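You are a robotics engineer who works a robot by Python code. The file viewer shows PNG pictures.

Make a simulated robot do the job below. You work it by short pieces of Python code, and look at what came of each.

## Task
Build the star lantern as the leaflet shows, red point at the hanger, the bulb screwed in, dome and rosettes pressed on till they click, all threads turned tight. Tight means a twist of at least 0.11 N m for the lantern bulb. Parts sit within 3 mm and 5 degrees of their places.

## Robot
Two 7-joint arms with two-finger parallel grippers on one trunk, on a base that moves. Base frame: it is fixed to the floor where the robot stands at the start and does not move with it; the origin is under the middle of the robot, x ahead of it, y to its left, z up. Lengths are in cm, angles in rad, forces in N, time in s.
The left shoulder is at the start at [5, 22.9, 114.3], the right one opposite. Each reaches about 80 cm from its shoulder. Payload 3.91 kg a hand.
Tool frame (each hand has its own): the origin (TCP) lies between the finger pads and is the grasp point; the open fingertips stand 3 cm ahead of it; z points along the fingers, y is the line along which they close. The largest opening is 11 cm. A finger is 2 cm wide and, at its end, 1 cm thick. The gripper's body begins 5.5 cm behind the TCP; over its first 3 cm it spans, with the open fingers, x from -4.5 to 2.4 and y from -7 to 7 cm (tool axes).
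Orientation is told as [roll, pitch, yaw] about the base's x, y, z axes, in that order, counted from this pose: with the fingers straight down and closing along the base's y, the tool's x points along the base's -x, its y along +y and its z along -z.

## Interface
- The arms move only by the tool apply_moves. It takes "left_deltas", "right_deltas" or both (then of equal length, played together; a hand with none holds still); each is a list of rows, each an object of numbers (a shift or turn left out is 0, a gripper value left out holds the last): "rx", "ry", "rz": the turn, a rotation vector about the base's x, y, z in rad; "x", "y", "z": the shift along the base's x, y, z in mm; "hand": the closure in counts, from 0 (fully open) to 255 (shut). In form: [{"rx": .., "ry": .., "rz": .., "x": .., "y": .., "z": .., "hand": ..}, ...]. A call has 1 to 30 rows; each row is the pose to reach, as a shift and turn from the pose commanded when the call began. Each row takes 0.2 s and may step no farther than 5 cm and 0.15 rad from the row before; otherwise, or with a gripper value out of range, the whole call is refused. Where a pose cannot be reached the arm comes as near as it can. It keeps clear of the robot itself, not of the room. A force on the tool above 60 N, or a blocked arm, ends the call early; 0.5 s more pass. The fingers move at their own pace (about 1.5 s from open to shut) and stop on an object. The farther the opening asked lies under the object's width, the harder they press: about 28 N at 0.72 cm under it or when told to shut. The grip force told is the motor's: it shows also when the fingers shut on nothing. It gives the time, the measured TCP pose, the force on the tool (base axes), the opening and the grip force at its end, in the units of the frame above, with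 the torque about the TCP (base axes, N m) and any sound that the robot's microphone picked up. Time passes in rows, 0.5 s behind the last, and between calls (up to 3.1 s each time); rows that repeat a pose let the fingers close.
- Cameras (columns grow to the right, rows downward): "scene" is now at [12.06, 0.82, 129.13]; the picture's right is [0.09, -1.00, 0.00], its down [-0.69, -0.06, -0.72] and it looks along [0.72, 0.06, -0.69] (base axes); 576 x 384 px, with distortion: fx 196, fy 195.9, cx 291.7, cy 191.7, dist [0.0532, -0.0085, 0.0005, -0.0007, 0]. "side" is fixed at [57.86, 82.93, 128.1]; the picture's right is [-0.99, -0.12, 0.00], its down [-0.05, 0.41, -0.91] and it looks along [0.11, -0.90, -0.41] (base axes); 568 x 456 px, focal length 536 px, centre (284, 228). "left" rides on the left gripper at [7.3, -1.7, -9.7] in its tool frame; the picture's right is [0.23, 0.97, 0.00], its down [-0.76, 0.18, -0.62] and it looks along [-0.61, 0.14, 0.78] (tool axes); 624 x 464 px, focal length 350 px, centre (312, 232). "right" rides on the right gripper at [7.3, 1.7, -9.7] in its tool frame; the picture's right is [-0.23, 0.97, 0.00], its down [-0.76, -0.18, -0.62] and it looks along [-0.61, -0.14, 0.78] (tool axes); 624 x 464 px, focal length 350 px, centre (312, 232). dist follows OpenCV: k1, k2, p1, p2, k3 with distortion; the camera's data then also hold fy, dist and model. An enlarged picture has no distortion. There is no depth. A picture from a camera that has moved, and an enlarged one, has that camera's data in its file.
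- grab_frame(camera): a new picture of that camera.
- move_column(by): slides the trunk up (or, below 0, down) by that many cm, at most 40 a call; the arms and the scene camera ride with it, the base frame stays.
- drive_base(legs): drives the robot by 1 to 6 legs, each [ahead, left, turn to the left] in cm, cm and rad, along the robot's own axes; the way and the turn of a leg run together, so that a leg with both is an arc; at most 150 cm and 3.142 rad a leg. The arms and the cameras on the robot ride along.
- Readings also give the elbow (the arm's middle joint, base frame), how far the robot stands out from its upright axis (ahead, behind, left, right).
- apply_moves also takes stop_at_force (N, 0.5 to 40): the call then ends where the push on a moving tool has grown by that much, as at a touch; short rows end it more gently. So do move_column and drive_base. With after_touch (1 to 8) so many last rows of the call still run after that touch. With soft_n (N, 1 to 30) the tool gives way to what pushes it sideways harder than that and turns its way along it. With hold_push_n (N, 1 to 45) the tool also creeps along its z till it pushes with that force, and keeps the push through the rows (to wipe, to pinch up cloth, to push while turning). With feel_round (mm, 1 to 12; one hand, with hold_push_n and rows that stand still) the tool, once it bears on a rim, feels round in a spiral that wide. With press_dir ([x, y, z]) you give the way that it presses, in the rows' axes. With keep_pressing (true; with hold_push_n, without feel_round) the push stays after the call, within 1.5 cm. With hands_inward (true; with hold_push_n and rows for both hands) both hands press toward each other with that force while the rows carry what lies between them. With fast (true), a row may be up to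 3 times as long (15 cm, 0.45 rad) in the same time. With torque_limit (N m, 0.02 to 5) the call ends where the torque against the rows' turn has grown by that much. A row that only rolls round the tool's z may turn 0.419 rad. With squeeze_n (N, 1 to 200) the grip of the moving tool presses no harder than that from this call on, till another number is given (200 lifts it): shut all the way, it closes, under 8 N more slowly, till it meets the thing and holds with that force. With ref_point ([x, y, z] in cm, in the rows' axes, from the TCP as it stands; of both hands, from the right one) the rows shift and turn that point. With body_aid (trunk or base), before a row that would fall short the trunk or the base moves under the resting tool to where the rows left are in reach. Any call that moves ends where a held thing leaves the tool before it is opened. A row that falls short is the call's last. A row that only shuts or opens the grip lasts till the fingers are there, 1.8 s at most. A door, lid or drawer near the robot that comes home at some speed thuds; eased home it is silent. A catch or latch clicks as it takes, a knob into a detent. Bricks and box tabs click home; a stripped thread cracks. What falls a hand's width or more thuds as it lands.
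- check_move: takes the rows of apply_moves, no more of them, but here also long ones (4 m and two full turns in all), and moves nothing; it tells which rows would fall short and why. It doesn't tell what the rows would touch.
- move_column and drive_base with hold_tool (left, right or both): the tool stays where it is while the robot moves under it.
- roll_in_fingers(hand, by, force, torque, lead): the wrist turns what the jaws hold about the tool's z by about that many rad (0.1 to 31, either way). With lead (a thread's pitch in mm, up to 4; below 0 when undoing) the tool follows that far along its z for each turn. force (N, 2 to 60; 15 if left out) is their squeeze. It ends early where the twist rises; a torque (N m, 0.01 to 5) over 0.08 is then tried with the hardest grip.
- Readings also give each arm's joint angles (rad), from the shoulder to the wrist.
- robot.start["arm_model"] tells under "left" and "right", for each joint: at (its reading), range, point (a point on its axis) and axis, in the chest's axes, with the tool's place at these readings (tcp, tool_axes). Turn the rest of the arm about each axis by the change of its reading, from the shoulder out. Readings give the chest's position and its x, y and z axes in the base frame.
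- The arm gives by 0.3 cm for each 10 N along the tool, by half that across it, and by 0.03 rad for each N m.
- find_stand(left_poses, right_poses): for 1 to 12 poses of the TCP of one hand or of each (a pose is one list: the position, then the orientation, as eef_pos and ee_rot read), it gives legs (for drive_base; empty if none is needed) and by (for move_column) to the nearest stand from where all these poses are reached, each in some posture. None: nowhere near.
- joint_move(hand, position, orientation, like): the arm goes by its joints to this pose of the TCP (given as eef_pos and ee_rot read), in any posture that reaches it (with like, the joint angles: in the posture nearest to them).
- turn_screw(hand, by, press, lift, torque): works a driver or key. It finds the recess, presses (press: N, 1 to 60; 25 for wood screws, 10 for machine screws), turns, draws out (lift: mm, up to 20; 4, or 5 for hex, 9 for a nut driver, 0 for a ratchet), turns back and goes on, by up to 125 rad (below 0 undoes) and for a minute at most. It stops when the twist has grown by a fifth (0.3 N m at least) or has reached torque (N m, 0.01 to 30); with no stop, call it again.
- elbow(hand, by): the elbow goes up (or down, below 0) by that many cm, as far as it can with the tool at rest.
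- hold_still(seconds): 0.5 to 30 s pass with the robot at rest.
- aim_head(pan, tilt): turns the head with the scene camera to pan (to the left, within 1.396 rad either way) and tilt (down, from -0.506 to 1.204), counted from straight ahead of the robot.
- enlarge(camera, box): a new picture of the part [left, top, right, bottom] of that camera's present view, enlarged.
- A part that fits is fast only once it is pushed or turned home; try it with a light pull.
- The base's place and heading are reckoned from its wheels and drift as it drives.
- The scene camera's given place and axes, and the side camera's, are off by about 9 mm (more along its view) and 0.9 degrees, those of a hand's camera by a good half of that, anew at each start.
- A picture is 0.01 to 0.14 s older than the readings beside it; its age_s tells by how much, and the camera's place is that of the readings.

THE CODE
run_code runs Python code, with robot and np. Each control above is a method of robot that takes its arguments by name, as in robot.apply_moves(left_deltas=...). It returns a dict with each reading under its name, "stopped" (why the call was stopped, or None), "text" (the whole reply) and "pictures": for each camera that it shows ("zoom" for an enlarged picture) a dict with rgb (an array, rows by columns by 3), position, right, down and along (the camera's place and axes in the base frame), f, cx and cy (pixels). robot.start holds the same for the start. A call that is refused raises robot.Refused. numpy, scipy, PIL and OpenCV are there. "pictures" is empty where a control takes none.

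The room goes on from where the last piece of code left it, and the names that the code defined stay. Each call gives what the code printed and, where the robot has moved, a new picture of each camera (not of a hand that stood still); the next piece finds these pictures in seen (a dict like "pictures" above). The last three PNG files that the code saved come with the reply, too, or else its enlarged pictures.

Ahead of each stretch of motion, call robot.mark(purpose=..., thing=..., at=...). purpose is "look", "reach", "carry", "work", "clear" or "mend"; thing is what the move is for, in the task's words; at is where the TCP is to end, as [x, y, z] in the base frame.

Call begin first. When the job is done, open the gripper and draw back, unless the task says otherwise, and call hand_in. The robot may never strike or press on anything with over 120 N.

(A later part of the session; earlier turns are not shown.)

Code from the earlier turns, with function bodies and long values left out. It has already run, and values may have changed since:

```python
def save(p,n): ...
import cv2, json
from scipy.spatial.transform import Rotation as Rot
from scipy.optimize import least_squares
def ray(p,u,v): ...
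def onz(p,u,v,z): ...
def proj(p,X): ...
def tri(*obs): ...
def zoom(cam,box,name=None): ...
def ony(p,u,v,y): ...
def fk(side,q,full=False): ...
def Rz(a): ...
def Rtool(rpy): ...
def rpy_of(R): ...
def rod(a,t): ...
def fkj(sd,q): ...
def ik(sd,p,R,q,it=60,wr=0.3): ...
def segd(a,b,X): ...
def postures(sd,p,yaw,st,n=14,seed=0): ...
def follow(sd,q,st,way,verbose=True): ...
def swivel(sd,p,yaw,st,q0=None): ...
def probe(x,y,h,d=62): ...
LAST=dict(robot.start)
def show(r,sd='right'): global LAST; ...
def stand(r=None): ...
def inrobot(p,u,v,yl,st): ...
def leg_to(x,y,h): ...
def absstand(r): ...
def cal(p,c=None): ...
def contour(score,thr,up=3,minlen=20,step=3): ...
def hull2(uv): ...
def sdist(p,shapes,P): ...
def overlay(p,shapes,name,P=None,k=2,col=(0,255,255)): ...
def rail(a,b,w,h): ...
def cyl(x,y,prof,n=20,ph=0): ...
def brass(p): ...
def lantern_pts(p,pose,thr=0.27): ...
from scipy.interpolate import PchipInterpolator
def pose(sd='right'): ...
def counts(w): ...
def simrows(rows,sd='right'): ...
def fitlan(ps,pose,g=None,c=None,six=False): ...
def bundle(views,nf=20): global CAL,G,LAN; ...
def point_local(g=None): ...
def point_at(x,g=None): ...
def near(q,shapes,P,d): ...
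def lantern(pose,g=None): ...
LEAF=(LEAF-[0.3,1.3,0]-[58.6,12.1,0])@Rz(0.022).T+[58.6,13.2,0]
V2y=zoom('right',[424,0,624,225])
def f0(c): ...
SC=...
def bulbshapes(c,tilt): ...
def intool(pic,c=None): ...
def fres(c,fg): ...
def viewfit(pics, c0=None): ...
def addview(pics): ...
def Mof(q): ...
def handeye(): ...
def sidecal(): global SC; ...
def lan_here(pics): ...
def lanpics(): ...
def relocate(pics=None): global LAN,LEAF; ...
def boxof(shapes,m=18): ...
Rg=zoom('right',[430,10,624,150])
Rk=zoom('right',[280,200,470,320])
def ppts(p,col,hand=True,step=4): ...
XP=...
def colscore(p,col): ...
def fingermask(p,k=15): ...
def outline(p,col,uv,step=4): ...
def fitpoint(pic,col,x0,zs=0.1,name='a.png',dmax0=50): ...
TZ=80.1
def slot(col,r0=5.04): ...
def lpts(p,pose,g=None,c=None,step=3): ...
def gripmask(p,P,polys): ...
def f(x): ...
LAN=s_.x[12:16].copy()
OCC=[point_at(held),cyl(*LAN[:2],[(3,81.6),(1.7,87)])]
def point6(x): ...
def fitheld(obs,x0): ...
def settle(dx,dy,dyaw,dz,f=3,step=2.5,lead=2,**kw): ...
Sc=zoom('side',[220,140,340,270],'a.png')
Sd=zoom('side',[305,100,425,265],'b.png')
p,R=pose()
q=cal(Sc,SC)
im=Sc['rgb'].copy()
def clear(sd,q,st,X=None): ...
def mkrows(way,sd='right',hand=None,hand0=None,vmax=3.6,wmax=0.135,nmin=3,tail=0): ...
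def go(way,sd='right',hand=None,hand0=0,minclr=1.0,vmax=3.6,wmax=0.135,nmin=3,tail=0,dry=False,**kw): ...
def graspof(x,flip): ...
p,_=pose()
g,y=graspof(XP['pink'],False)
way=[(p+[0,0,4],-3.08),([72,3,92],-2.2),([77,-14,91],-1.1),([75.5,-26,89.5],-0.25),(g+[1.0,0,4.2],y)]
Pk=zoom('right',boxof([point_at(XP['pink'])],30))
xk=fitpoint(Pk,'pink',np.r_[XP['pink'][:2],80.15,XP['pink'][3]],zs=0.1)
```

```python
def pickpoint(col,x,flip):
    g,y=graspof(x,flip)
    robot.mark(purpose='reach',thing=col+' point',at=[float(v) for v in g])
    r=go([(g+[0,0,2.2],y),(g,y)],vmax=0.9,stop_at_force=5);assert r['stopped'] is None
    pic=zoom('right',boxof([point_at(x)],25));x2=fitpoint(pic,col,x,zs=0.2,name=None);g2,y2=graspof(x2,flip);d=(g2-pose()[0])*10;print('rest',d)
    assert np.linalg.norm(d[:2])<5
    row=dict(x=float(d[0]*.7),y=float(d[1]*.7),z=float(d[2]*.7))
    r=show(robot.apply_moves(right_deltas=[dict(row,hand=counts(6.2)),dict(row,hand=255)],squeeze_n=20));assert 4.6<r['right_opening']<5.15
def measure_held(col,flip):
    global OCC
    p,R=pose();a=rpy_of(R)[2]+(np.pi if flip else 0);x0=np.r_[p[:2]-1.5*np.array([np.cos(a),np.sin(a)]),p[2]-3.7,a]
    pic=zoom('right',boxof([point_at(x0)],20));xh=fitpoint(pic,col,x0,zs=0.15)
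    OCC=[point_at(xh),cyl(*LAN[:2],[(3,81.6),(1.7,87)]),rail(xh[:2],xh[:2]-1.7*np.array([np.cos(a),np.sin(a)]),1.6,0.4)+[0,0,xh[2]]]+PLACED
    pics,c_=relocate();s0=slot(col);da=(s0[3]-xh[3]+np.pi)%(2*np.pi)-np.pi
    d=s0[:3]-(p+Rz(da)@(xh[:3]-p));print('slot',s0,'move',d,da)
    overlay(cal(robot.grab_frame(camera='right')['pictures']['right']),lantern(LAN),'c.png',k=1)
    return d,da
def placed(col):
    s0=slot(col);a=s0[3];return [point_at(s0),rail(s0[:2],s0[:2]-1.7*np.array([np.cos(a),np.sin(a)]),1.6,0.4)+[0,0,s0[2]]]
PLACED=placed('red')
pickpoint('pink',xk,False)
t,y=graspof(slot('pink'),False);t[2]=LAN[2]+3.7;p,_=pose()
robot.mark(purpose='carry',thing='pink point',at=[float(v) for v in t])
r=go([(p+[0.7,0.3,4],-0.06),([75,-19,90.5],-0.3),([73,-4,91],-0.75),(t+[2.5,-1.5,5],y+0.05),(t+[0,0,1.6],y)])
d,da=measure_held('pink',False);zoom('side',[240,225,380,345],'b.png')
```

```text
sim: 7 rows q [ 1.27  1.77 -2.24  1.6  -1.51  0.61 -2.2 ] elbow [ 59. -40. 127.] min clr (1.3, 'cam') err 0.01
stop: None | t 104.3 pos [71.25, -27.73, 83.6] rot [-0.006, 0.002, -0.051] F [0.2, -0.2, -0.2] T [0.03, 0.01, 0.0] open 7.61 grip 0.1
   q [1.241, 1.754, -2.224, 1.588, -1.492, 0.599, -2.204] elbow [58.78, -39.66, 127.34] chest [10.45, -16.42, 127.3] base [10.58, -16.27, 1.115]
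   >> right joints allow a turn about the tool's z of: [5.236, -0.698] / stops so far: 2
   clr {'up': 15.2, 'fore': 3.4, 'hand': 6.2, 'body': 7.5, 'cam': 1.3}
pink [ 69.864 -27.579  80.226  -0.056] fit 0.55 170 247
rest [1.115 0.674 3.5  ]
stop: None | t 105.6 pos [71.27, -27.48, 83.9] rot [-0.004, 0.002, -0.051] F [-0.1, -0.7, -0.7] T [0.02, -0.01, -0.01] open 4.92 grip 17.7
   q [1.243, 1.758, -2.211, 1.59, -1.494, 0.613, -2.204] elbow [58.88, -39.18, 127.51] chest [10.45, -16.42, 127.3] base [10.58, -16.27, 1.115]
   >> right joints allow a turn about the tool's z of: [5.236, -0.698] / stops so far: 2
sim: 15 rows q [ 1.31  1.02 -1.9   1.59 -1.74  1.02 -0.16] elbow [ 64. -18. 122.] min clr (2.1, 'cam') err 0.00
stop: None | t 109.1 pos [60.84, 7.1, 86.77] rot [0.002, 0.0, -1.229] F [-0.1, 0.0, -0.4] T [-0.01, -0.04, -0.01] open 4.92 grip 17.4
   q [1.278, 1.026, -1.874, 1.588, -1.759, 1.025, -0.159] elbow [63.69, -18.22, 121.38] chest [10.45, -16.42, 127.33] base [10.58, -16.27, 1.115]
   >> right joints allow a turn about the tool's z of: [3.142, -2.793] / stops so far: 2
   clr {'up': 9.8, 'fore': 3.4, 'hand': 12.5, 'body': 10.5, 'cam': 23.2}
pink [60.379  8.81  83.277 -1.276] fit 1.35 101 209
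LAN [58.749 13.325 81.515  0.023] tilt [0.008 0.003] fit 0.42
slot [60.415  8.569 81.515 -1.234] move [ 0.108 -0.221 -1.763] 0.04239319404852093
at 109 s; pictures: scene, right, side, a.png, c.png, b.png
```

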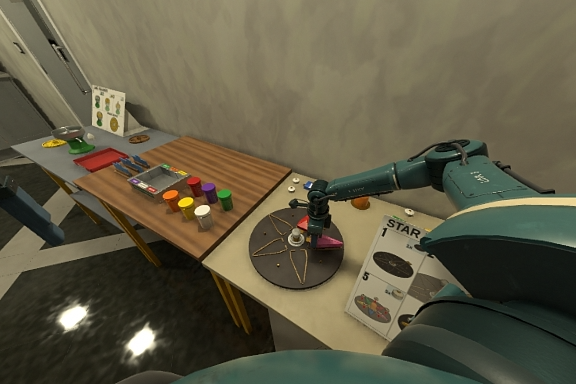

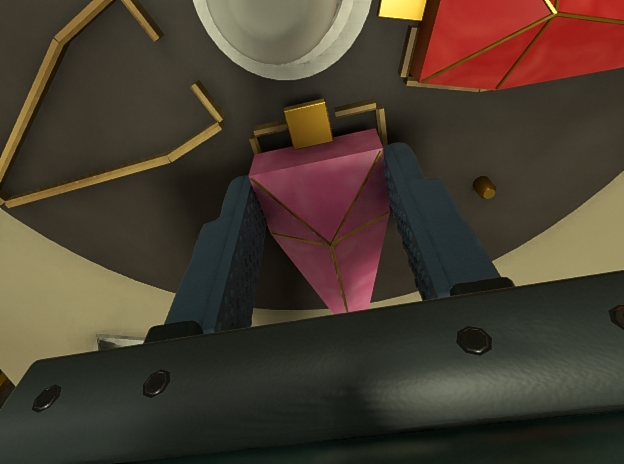

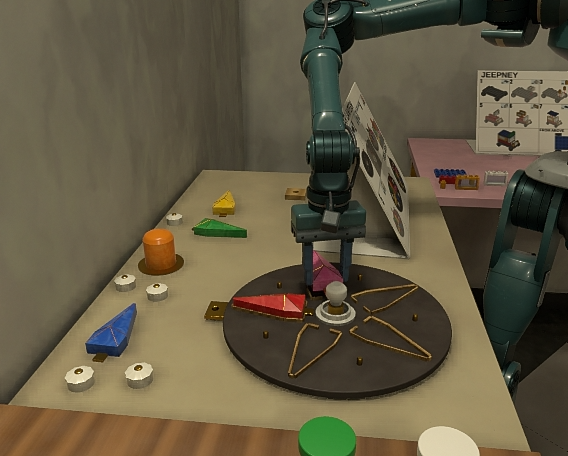

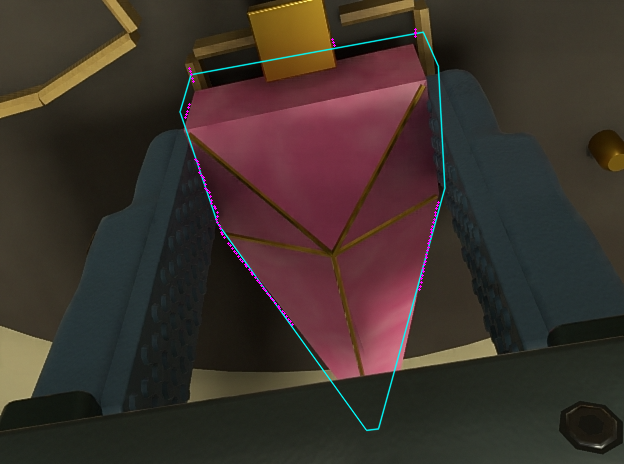

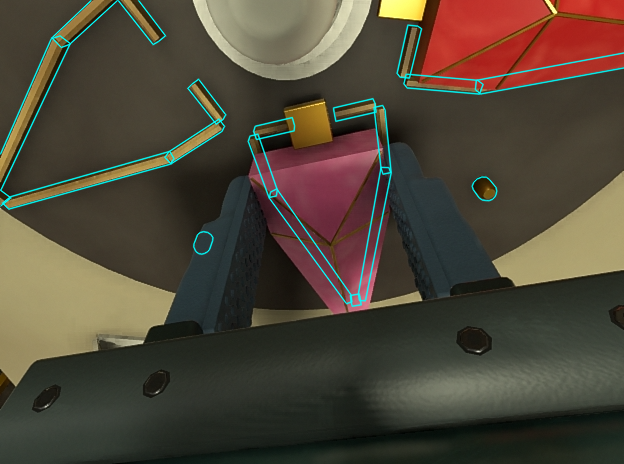

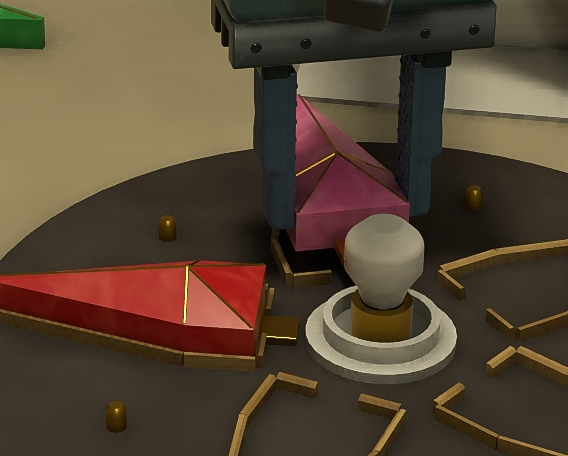

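```python
def relocate(pics=None,zs=0.1,fss=(6,2,1)):
    global LAN
    pics=pics or lanpics();x=LAN.copy();qs=[cal(p_) for p_ in pics]
    for fs in fss:
        Ps=[lpts(p_,x,step=4) for p_ in pics];sh=lantern(x);Ps=[near(q,sh,P,fs*5) if len(P) else P for q,P in zip(qs,Ps)]
        def f(x):
            sh=lantern(x);return np.concatenate([sdist(q,sh,P) for q,P in zip(qs,Ps) if len(P)]+[np.full(25,(x[2]-81.57)/zs*0.6*fs)])
        s_=least_squares(f,x,loss='cauchy',f_scale=fs,x_scale=[1,1,1,.1],max_nfev=25);x=s_.x
    LAN=x;print('LAN',LAN,'fit %.2f'%np.median(np.abs(s_.fun)),sum(len(P) for P in Ps));return pics,None
p,R=pose();a=rpy_of(R)[2];x0=np.r_[p[:2]-1.5*np.array([np.cos(a),np.sin(a)]),p[2]-3.7,a]
pic=zoom('right',boxof([point_at(x0)],20))
xh=fitheld([(cal(pic),{12:(333,253),7:(185,131),6:(425,80),1:(197,91),0:(415,44),8:(220,233),11:(440,196)})],x0)
relocate()
def delta(col,xh):
    p,R=pose();s0=slot(col);da=(s0[3]-xh[3]+np.pi)%(2*np.pi)-np.pi;d=s0[:3]-(p+Rz(da)@(xh[:3]-p));print('in tool',R.T@(xh[:3]-p),xh[3]-rpy_of(R)[2],'slot',s0,'move',d,da);return d,da
d,da=delta('pink',xh)
overlay(cal(pic),lantern(LAN)+[point6(xh)],'a.png')
```

```text
held [60.387  8.268 82.847 -1.237  0.018 -0.001] [-1.   2.2 -1.1 -2.   1.5 -0.2 -1.8  1.  -0.3  1.6  3.6 -0.9 -0.9 -1.8  0.9 -0. ]
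LAN [58.772 13.346 81.506  0.023] fit 0.45 476
in tool [ 1.252 -0.043  3.923] -0.00828064094802472 slot [60.437  8.589 81.506 -1.234] move [ 0.054  0.323 -1.341] 0.0032521647504384354
at 109 s; pictures: a.png
```

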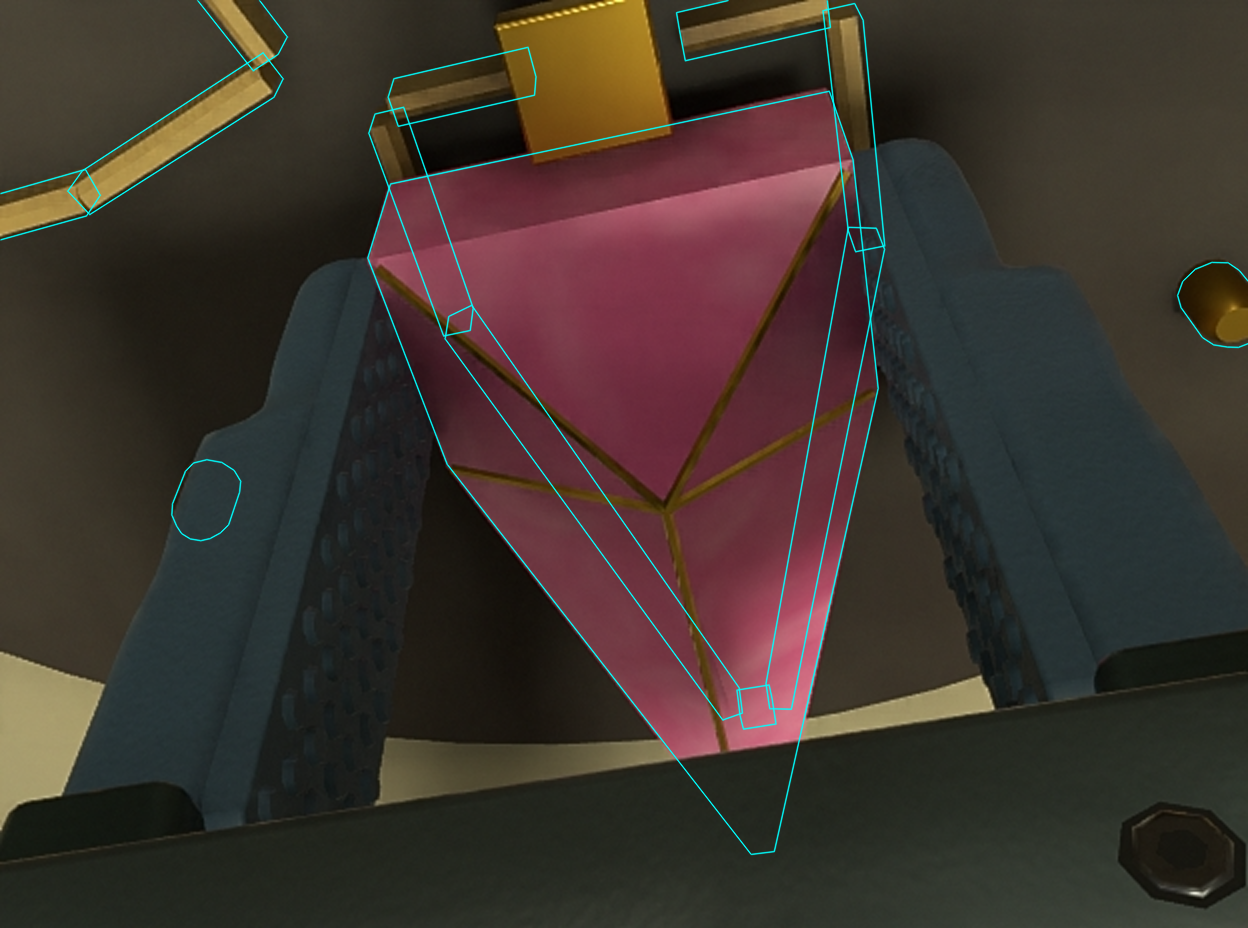

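```python
r=settle(0.05,0.25,0.003,1.7)
zoom('right',[200,60,450,320],'a.png');zoom('side',[270,225,380,335],'b.png');zoom('scene',[290,210,360,260],'c.png')
```

```text
stop: None | t 110.8 pos [60.88, 7.43, 85.3] rot [0.0, 0.003, -1.227] F [-0.4, 2.4, 0.4] T [0.03, 0.02, -0.01] open 4.92 grip 18.0
   q [1.248, 1.0, -1.874, 1.543, -1.759, 0.995, -0.173] elbow [63.02, -17.38, 120.89] chest [10.44, -16.4, 127.33] base [10.58, -16.27, 1.115]
   >> right joints allow a turn about the tool's z of: [3.142, -2.793] / stops so far: 2
at 111 s; pictures: scene, right, side, a.png, b.png, c.png
```

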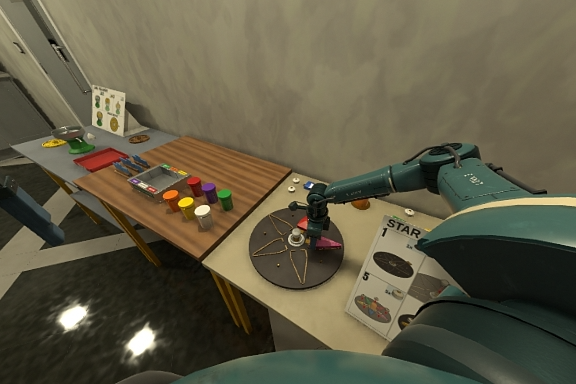

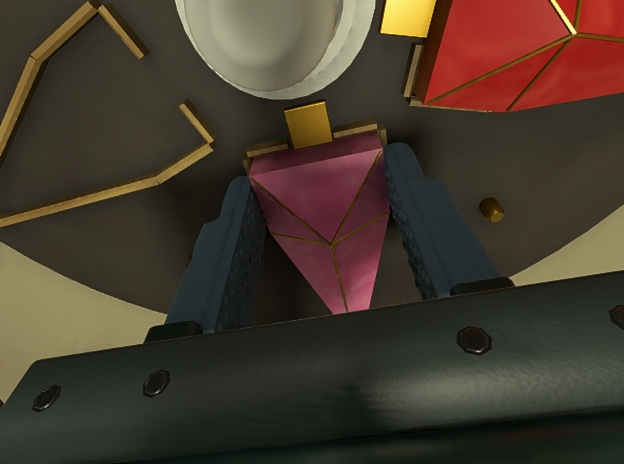

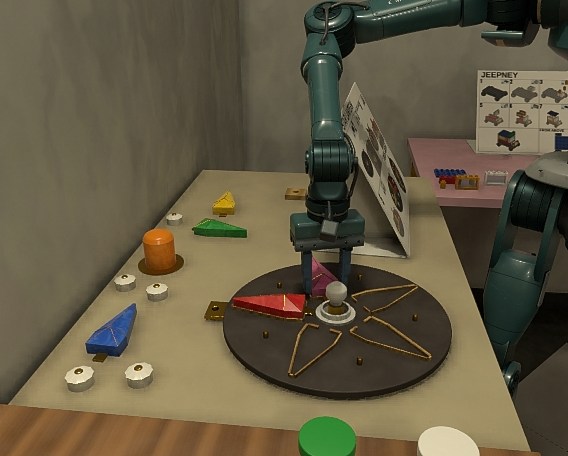

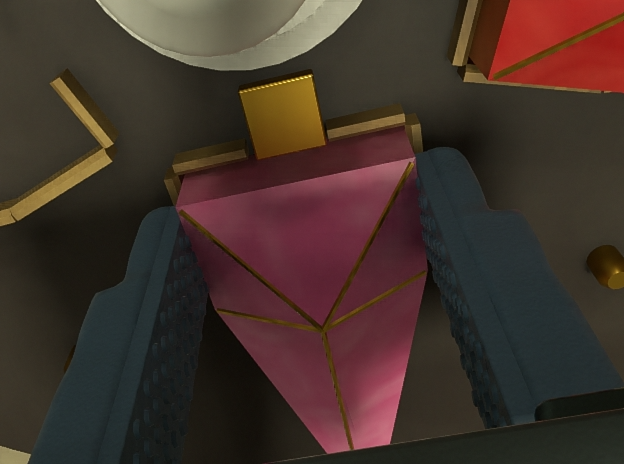

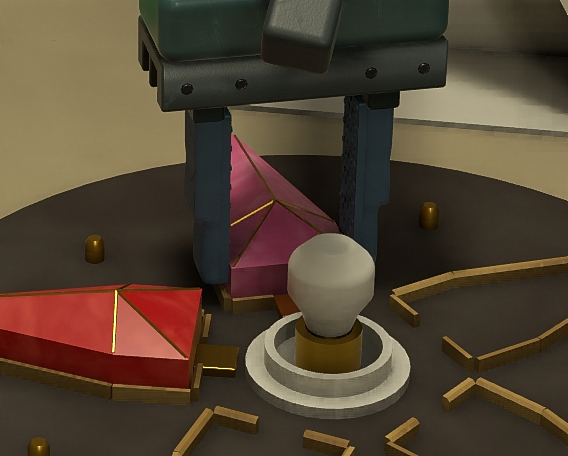

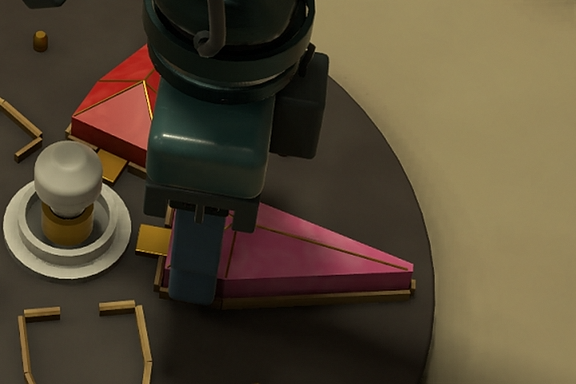

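```python
PLACED+=placed('pink')
gG,yG=graspof(XP['green'],True);tG,ytG=graspof(slot('green'),True);tG[2]=85.3
gY,yY=graspof(XP['yellow'],False);tY,ytY=graspof(slot('yellow'),False);tY[2]=85.3;ytY-=2*np.pi
print(gG,yG,tG,ytG,gY,yY,tY,ytY)
st=stand();p,_=pose()
q=follow('right',np.array(LAST['right_joint angles']),st,[-1.227,('',p+[0,0,4],-1.2),('',[72,-2,93],-0.8),('preG',gG+[0,0,9.5],yG)])
st2=(st[0],st[1],st[2],st[3]-5)
q=follow('right',q,st2,[yG,('G',gG,yG),('',gG+[-1,0,5],yG),('',[80,-9,93],-0.6),('',[68,14,93],-1.5),('',tG+[0,0,6],ytG),('placeG',tG,ytG),('',tG+[0,0,6],ytG),('',[75,0,94],-1.7),('',gY+[0,0,5],yY),('Y',gY,yY),('',gY+[-1,0,5],yY),('',[78,-3,93],-2.0),('',[64,14,93],-3.0),('',tY+[0,0,6],ytY),('placeY',tY,ytY)])
```

```text
[ 88.883 -17.102  83.95 ] -0.20801112746390915 [60.652 19.61  85.3  ] -1.862347006915545 [ 87.731 -27.765  83.95 ] -1.4447666820219456 [53.395 17.07  85.3  ] -3.747302599069421
preG     [ 1.27  1.36 -1.83  0.79 -1.2   1.14 -2.46] elb [ 64. -28. 124.] clr (7.8, 'body') err 0.00
G        [ 1.12  1.25 -1.84  0.64 -1.06  1.06 -2.55] elb [ 64. -26. 117.] clr (5.0, 'up') err 0.00
placeG   [ 1.35  0.68 -1.8   1.17 -1.59  1.16  0.35] elb [ 60.  -8. 116.] clr (4.4, 'up') err 0.00
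Y        [ 1.17  1.45 -2.09  0.76 -0.84  0.95 -1.5 ] elb [ 63. -31. 119.] clr (7.1, 'fore') err 0.00
placeY   [ 1.38  0.73 -1.86  1.49 -1.69  1.14  2.53] elb [ 61.  -9. 117.] clr (4.8, 'fore') err 0.00
at 111 s; pictures: none, as the robot has not moved
```

```python
def colscore(p,col):
    a=cv2.GaussianBlur(p['rgb'].astype(np.float32),(0,0),0.6);R_,G_,B_=a[...,0],a[...,1],a[...,2];t=R_+G_+B_+15
    return {'red':((R_-G_)/t,0.14),'pink':((R_+B_-2*G_)/t,0.11),'green':((G_-R_)/t,0.06),'yellow':((G_-B_)/t,0.24),'blue':((B_-R_)/t,0.02),'orange':((R_-G_)/t,0.15)}[col]
p,_=pose()
robot.mark(purpose='clear',thing='pink point',at=[float(v) for v in p+[0,0,4]])
r=show(robot.apply_moves(right_deltas=[dict(hand=counts(6.2))]))
robot.mark(purpose='reach',thing='green point',at=[float(v) for v in gG])
r=go([(p+[0,0,4],-1.2),([72,-1,93],-0.8),(gG+[-0.5,0,9.3],yG)],hand=counts(7.6),hand0=3)
Vg=robot.grab_frame(camera='right')['pictures']['right'];Vg5=zoom('right',boxof([cyl(96.8,-20,[(2,80),(2,82.3)])],20),'c.png')
r=show(robot.move_column(by=-5))
Pg=zoom('right',boxof([point_at(XP['green'])],30));xg=fitpoint(Pg,'green',np.r_[XP['green'][:2],80.2,XP['green'][3]],zs=0.1);print(graspof(xg,True))
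zoom('side',[225,235,385,345],'b.png')
```

```text
stop: None | t 111.4 pos [60.89, 7.29, 85.02] rot [0.002, 0.001, -1.228] F [0.2, -0.1, 0.6] T [0.03, 0.01, 0.03] open 6.22 grip 0.0
   q [1.246, 0.998, -1.874, 1.541, -1.759, 0.993, -0.173] elbow [63.25, -17.63, 120.91] chest [10.45, -16.42, 127.32] base [10.58, -16.27, 1.115]
   >> right joints allow a turn about the tool's z of: [3.142, -2.793] / stops so far: 2
sim: 14 rows q [ 1.28  1.37 -1.83  0.83 -1.22  1.14 -2.43] elbow [ 63. -28. 124.] min clr (3.5, 'fore') err 0.00
stop: None | t 114.7 pos [88.07, -17.13, 93.7] rot [-0.004, 0.001, -0.212] F [-0.1, -0.3, -0.2] T [-0.03, -0.01, 0.01] open 7.61 grip 0.1
   q [1.272, 1.388, -1.812, 0.855, -1.244, 1.141, -2.414] elbow [63.15, -29.01, 124.72] chest [10.45, -16.43, 127.35] base [10.58, -16.27, 1.115]
   >> right joints allow a turn about the tool's z of: [5.411, -0.524] / stops so far: 2
   clr {'up': 12.7, 'fore': 12.6, 'hand': 23.1, 'body': 24.5, 'cam': 17.7}
stop: None | t 115.9 pos [88.17, -17.08, 88.62] rot [-0.004, -0.001, -0.212] F [-0.3, 0.3, 0.6] T [0.01, -0.02, 0.0] open 7.61 grip 0.1
   q [1.293, 1.386, -1.838, 0.857, -1.239, 1.138, -2.412] elbow [63.37, -28.96, 119.84] chest [10.31, -16.47, 122.3] base [10.58, -16.27, 1.115]
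   >> stops so far: 2
green [ 90.391 -17.238  80.222   2.936] fit 0.33 270 270
(array([ 88.923, -16.933,  83.95 ]), np.float64(-0.20521458761483258))
at 116 s; pictures: scene, right, left, side, c.png, a.png, b.png
```

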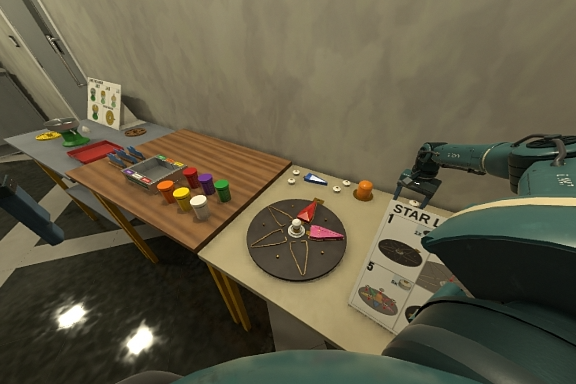

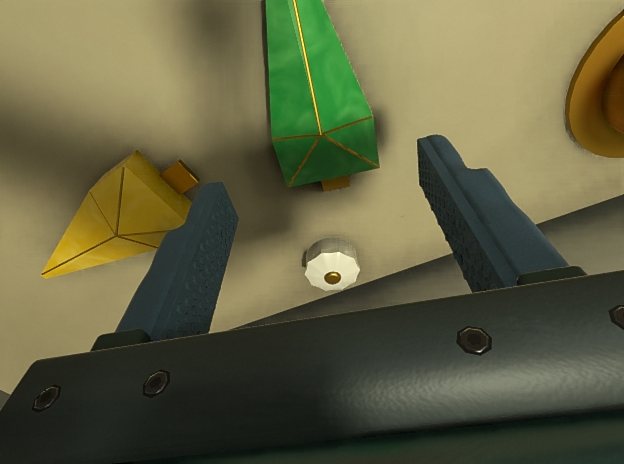

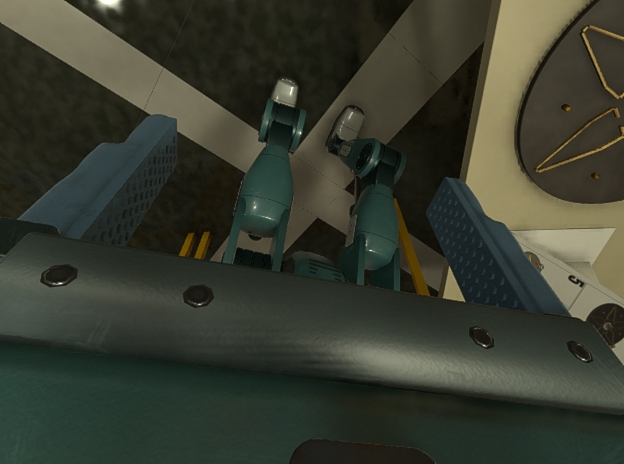

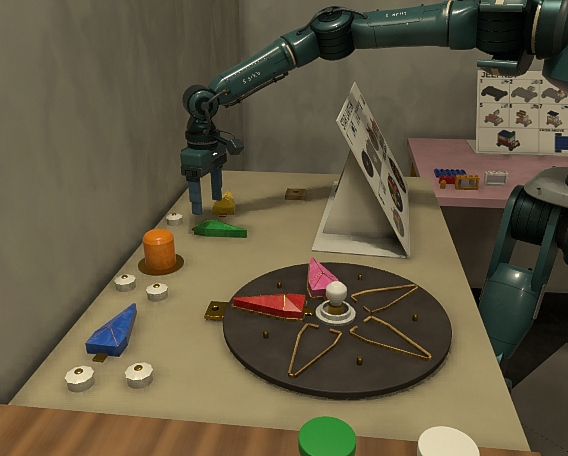

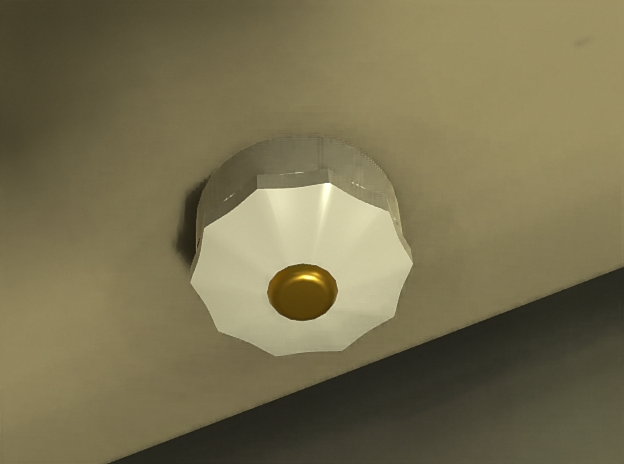

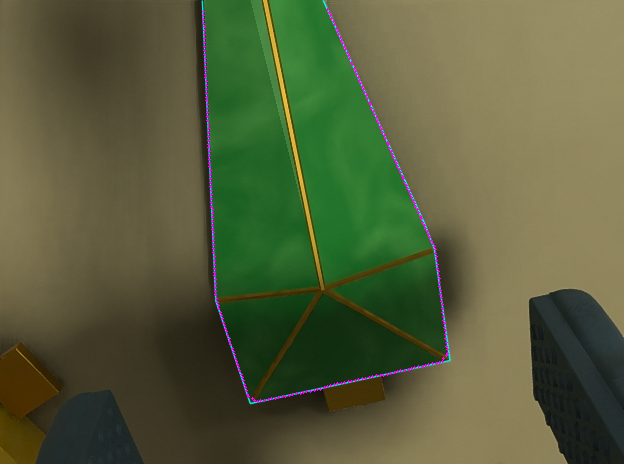

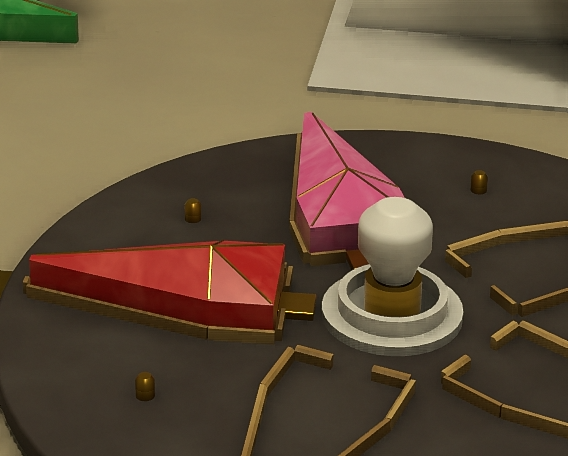

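```python
Vg5b=zoom('right',[280,225,385,303]);Py0=zoom('right',[25,135,225,290]);XP['yellow']=fitpoint(Py0,'yellow',np.r_[XP['yellow'][:2],80.2,XP['yellow'][3]],name=None)
pickpoint('green',xg,True)
t,y=graspof(slot('green'),True);t[2]=LAN[2]+3.75;p,_=pose()
robot.mark(purpose='carry',thing='green point',at=[float(v) for v in t])
r=go([(p+[-0.6,0.3,4],None),([80,-6,92.5],-0.65),([68,15,92.5],-1.5),(t+[0.8,0.3,4],y+0.02),(t+[0,0,1.6],y)])
d,da=measure_held('green',True);Sg=zoom('side',[255,270,385,385],'b.png')
```

```text
yellow [ 87.524 -26.303  80.169  -1.444] fit 0.45 261 360
sim: 7 rows q [ 1.12  1.24 -1.84  0.63 -1.06  1.06 -2.55] elbow [ 63. -25. 117.] min clr (4.9, 'up') err 0.01
stop: None | t 118.3 pos [88.93, -16.72, 84.06] rot [0.002, 0.006, -0.203] F [-0.3, 0.6, 0.4] T [-0.03, 0.02, 0.01] open 7.61 grip 0.0
   q [1.112, 1.234, -1.815, 0.614, -1.058, 1.075, -2.56] elbow [63.68, -25.08, 116.54] chest [10.32, -16.46, 122.3] base [10.58, -16.27, 1.115]
   >> right joints allow a turn about the tool's z of: [5.585, -0.349] / stops so far: 2
   clr {'up': 4.8, 'fore': 5.2, 'hand': 23.0, 'body': 23.5, 'cam': 18.5}
green [ 90.222 -17.425  80.085   2.936] fit 0.39 283 283
rest [-1.761 -3.998 -1.1  ]
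stop: None | t 119.6 pos [88.81, -17.11, 83.91] rot [0.003, 0.005, -0.204] F [-0.5, 0.2, -0.7] T [0.0, 0.01, 0.03] open 4.92 grip 19.2
   q [1.107, 1.25, -1.815, 0.632, -1.058, 1.065, -2.56] elbow [63.49, -25.67, 116.62] chest [10.32, -16.46, 122.3] base [10.58, -16.27, 1.115]
   >> right joints allow a turn about the tool's z of: [5.585, -0.349] / stops so far: 2
sim: 17 rows q [ 1.39  0.7  -1.82  1.2  -1.57  1.18  0.36] elbow [ 60.  -8. 117.] min clr (5.3, 'up') err 0.01
stop: None | t 123.4 pos [60.58, 19.44, 86.8] rot [0.0, -0.002, -1.862] F [-0.3, -0.3, -0.5] T [0.03, 0.0, 0.0] open 4.92 grip 18.9
   q [1.384, 0.702, -1.812, 1.21, -1.578, 1.183, 0.36] elbow [60.4, -8.27, 117.27] chest [10.33, -16.46, 122.3] base [10.58, -16.27, 1.115]
   >> right joints allow a turn about the tool's z of: [2.618, -3.316] / stops so far: 2
   clr {'up': 5.2, 'fore': 5.4, 'hand': 24.9, 'body': 24.1, 'cam': 35.0}
green [60.07  18.028 82.996  1.266] fit 0.34 227 236
LAN [58.665 13.422 81.425  0.022] fit 0.75 432
slot [60.118 18.248 81.425  1.278] move [ 0.031  0.227 -1.572] 0.012158095608794994
at 123 s; pictures: scene, right, side, a.png, c.png, b.png
```

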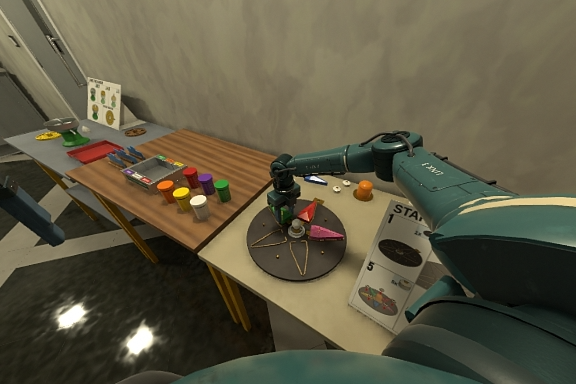

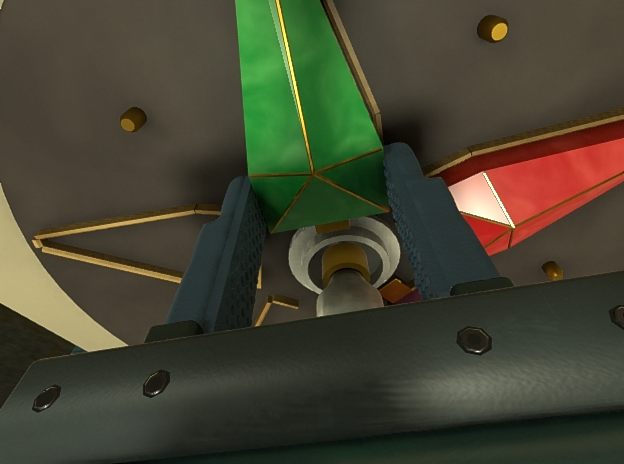

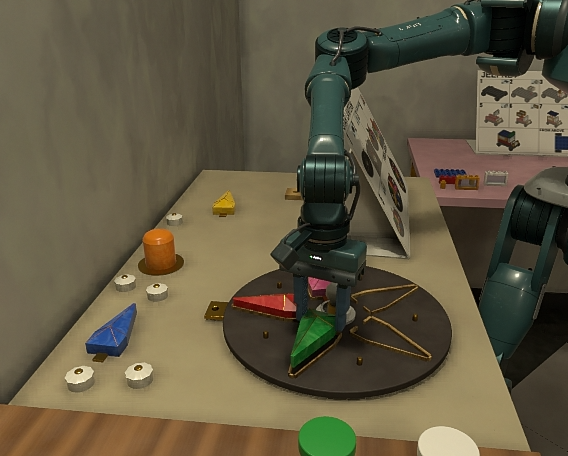

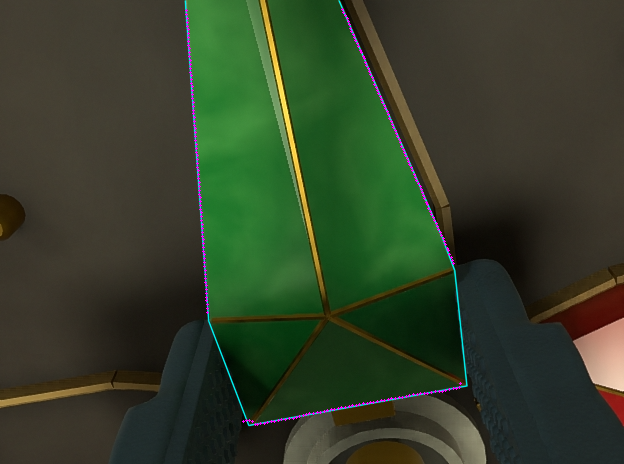

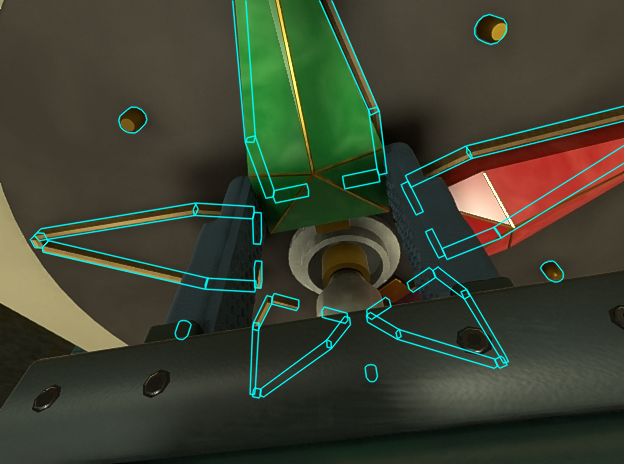

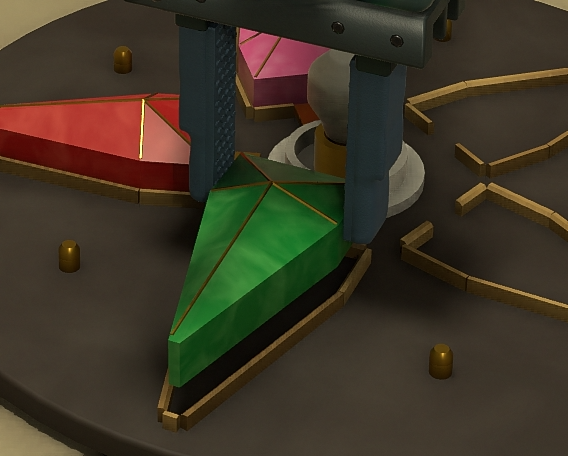

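```python
r=settle(0.03,0.2,0.010,1.75)
zoom('right',[200,0,450,260],'a.png');Sg=zoom('side',[255,270,385,385],'b.png')
```

```text
stop: stopped in row 7 (right hand): the force on the tool changed by as much as was asked; the commanded pose now lies on the row's line, as far along as the tool got | t 125.6 pos [60.52, 19.73, 85.31] rot [-0.003, 0.0, -1.853] F [0.1, -0.5, -0.5] T [0.03, 0.01, 0.02] open 4.92 grip 18.6
   q [1.354, 0.679, -1.812, 1.166, -1.58, 1.159, 0.333] elbow [59.92, -7.85, 116.19] chest [10.31, -16.47, 122.29] base [10.58, -16.27, 1.115]
   >> right joints allow a turn about the tool's z of: [2.618, -3.316] / stops so far: 2 / stopped in row 7 (right hand): the force on the tool changed by as much as was asked; the commanded pose now lies on the row's line, as far along as the tool got
at 126 s; pictures: scene, right, side, a.png, b.png
```

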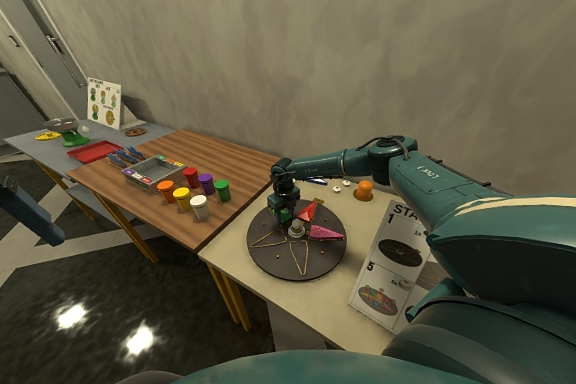

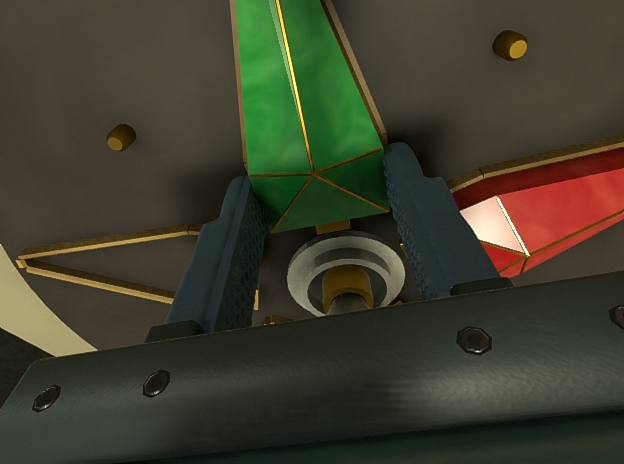

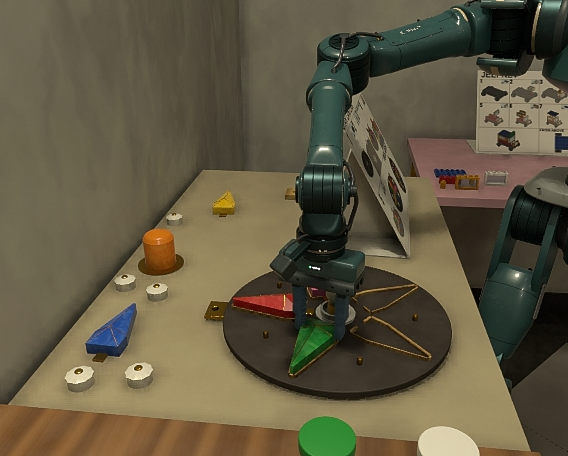

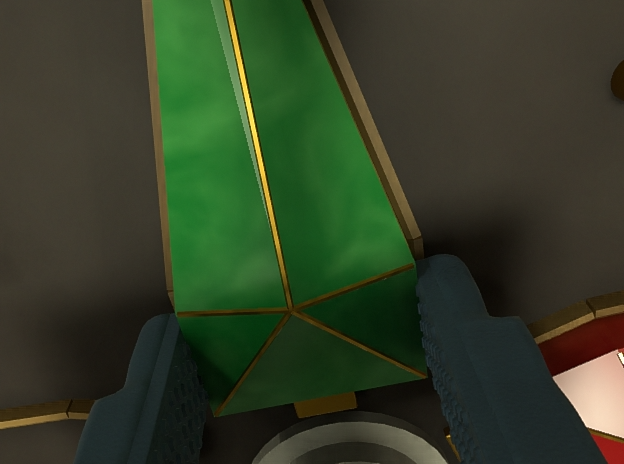

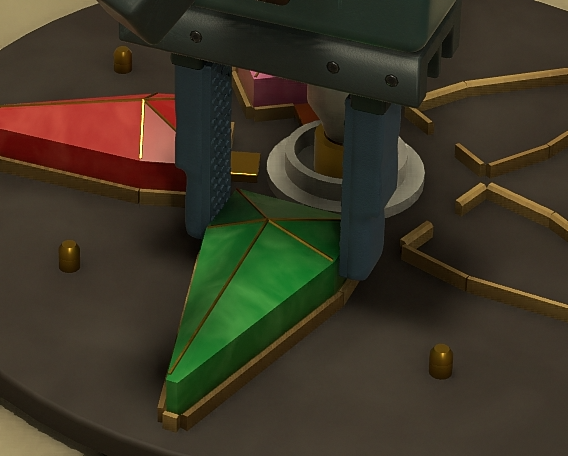

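```python
PLACED+=placed('green')
p,_=pose();gY,yY=graspof(XP['yellow'],False)
robot.mark(purpose='clear',thing='green point',at=[float(v) for v in p+[0,0,4]])
r=show(robot.apply_moves(right_deltas=[dict(hand=counts(6.2))]))
robot.mark(purpose='reach',thing='yellow point',at=[float(v) for v in gY])
r=go([(p+[0,0,4.2],None),([70,11,93],-1.75),([82,-15,92],-1.53),(gY+[-0.3,0.5,4.3],yY)],hand=counts(7.6),hand0=3)
Py=zoom('right',boxof([point_at(XP['yellow'])],30));xy=fitpoint(Py,'yellow',np.r_[XP['yellow'][:2],80.2,XP['yellow'][3]],zs=0.1);print(graspof(xy,False))
zoom('side',[225,245,385,385],'b.png')
```

```text
stop: None | t 126.1 pos [60.51, 19.74, 85.31] rot [-0.003, 0.0, -1.853] F [-0.2, 0.6, 0.3] T [0.03, 0.02, 0.01] open 6.21 grip 0.0
   q [1.354, 0.679, -1.812, 1.168, -1.58, 1.159, 0.335] elbow [59.95, -7.6, 116.49] chest [10.32, -16.46, 122.3] base [10.58, -16.27, 1.115]
   >> right joints allow a turn about the tool's z of: [2.618, -3.316] / stops so far: 2
sim: 19 rows q [ 1.33  1.57 -2.    0.91 -1.13  1.06 -1.36] elbow [ 62. -34. 121.] min clr (5.2, 'up') err 0.01
stop: None | t 130.3 pos [87.57, -27.24, 88.14] rot [0.005, -0.002, -1.441] F [-0.3, -0.3, 0.1] T [0.02, 0.01, 0.02] open 7.6 grip 0.0
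   q [1.197, 1.567, -1.859, 0.906, -1.129, 1.061, -1.361] elbow [61.56, -34.2, 121.22] chest [10.33, -16.46, 122.3] base [10.58, -16.27, 1.115]
   >> right joints allow a turn about the tool's z of: [4.363, -1.571] / stops so far: 2
   clr {'up': 8.8, 'fore': 8.5, 'hand': 22.9, 'body': 18.7, 'cam': 26.4}
yellow [ 87.458 -26.406  80.056  -1.44 ] fit 0.49 229 289
(array([ 87.654, -27.893,  83.95 ]), np.float64(-1.4396677683285608))
at 130 s; pictures: scene, right, side, a.png, b.png
```

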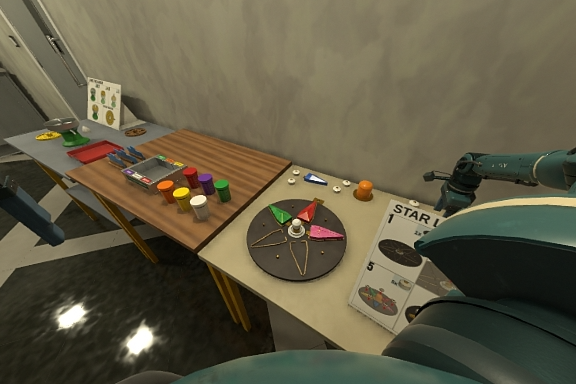

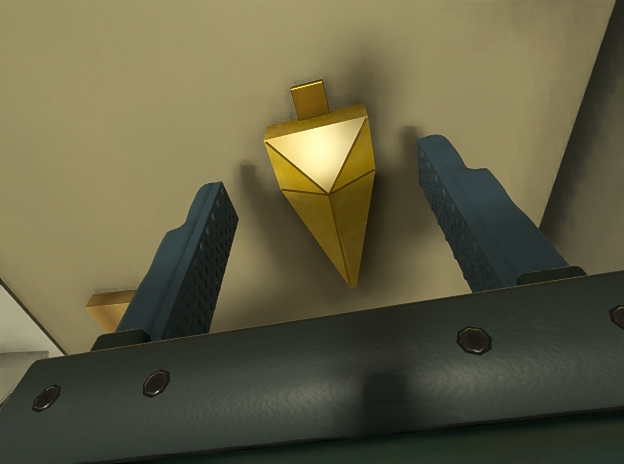

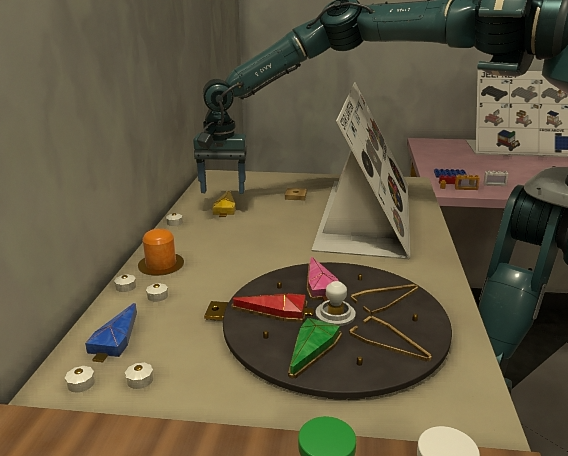

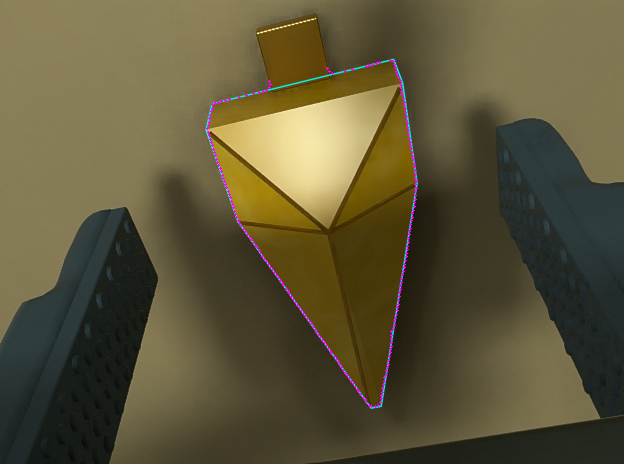

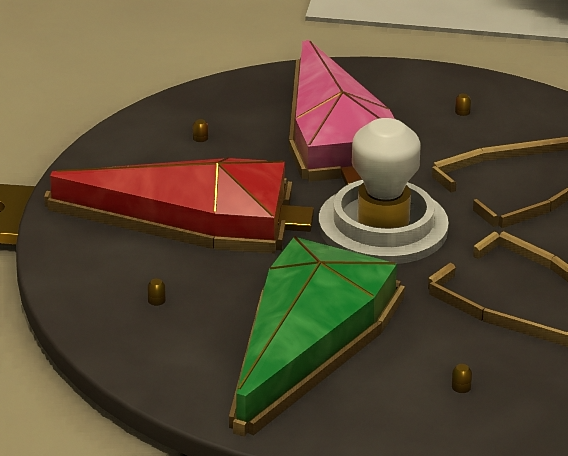

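```python
pickpoint('yellow',xy,False)
t,y=graspof(slot('yellow'),False);t[2]=LAN[2]+3.8;p,_=pose()
robot.mark(purpose='carry',thing='yellow point',at=[float(v) for v in t])
r=go([(p+[-0.5,0.8,4],None),([79,-5,92.5],-2.0),([65,14,92.8],-3.0),(t+[1.0,1.0,6.5],y+0.08),(t+[0,0,1.6],y)])
d,da=measure_held('yellow',False);Sy=zoom('side',[320,270,450,385],'b.png')
```

```text
sim: 7 rows q [ 1.07  1.46 -1.94  0.77 -0.9   0.97 -1.49] elbow [ 62. -32. 119.] min clr (6.8, 'fore') err 0.01
stop: None | t 132.6 pos [87.76, -27.78, 84.13] rot [0.006, -0.005, -1.444] F [0.2, -0.6, -0.3] T [0.0, 0.02, 0.01] open 7.6 grip 0.1
   q [1.058, 1.463, -1.925, 0.771, -0.913, 0.963, -1.475] elbow [62.34, -31.67, 119.26] chest [10.32, -16.46, 122.3] base [10.58, -16.27, 1.115]
   >> right joints allow a turn about the tool's z of: [4.538, -1.396] / stops so far: 2
   clr {'up': 7.1, 'fore': 6.8, 'hand': 22.3, 'body': 18.0, 'cam': 25.7}
yellow [ 87.554 -26.507  80.079  -1.437] fit 0.42 219 263
rest [-0.065 -2.137 -1.8  ]
stop: None | t 133.9 pos [87.76, -28.2, 83.89] rot [-0.003, 0.002, -1.443] F [0.1, 0.0, 0.3] T [0.03, -0.01, 0.01] open 4.88 grip 18.0
   q [1.042, 1.452, -1.923, 0.744, -0.88, 0.976, -1.503] elbow [62.76, -31.58, 119.08] chest [10.32, -16.46, 122.3] base [10.58, -16.27, 1.115]
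   >> right joints allow a turn about the tool's z of: [4.538, -1.396] / stops so far: 2
sim: 24 rows q [ 1.32  0.75 -1.72  1.51 -1.75  1.24  2.52] elbow [ 61. -10. 116.] min clr (3.8, 'fore') err 0.01
stop: None | t 139.2 pos [53.24, 17.34, 86.9] rot [0.002, -0.01, 2.538] F [0.1, -0.4, -0.8] T [-0.03, 0.0, 0.0] open 4.88 grip 17.3
   q [1.304, 0.756, -1.698, 1.515, -1.747, 1.246, 2.517] elbow [60.9, -9.97, 115.76] chest [10.32, -16.46, 122.26] base [10.58, -16.27, 1.115]
   >> right joints allow a turn about the tool's z of: [0.524, -5.411] / stops so far: 2
   clr {'up': 3.6, 'fore': 3.5, 'hand': 22.4, 'body': 19.7, 'cam': 18.8}
yellow [54.575 16.277 82.91   2.532] fit 0.79 240 262
LAN [58.707 13.414 81.479  0.024] fit 0.55 345
slot [54.559 16.276 81.479  2.538] move [-0.023 -0.008 -1.432] 0.005514800102262463
at 139 s; pictures: scene, right, side, a.png, c.png, b.png
```

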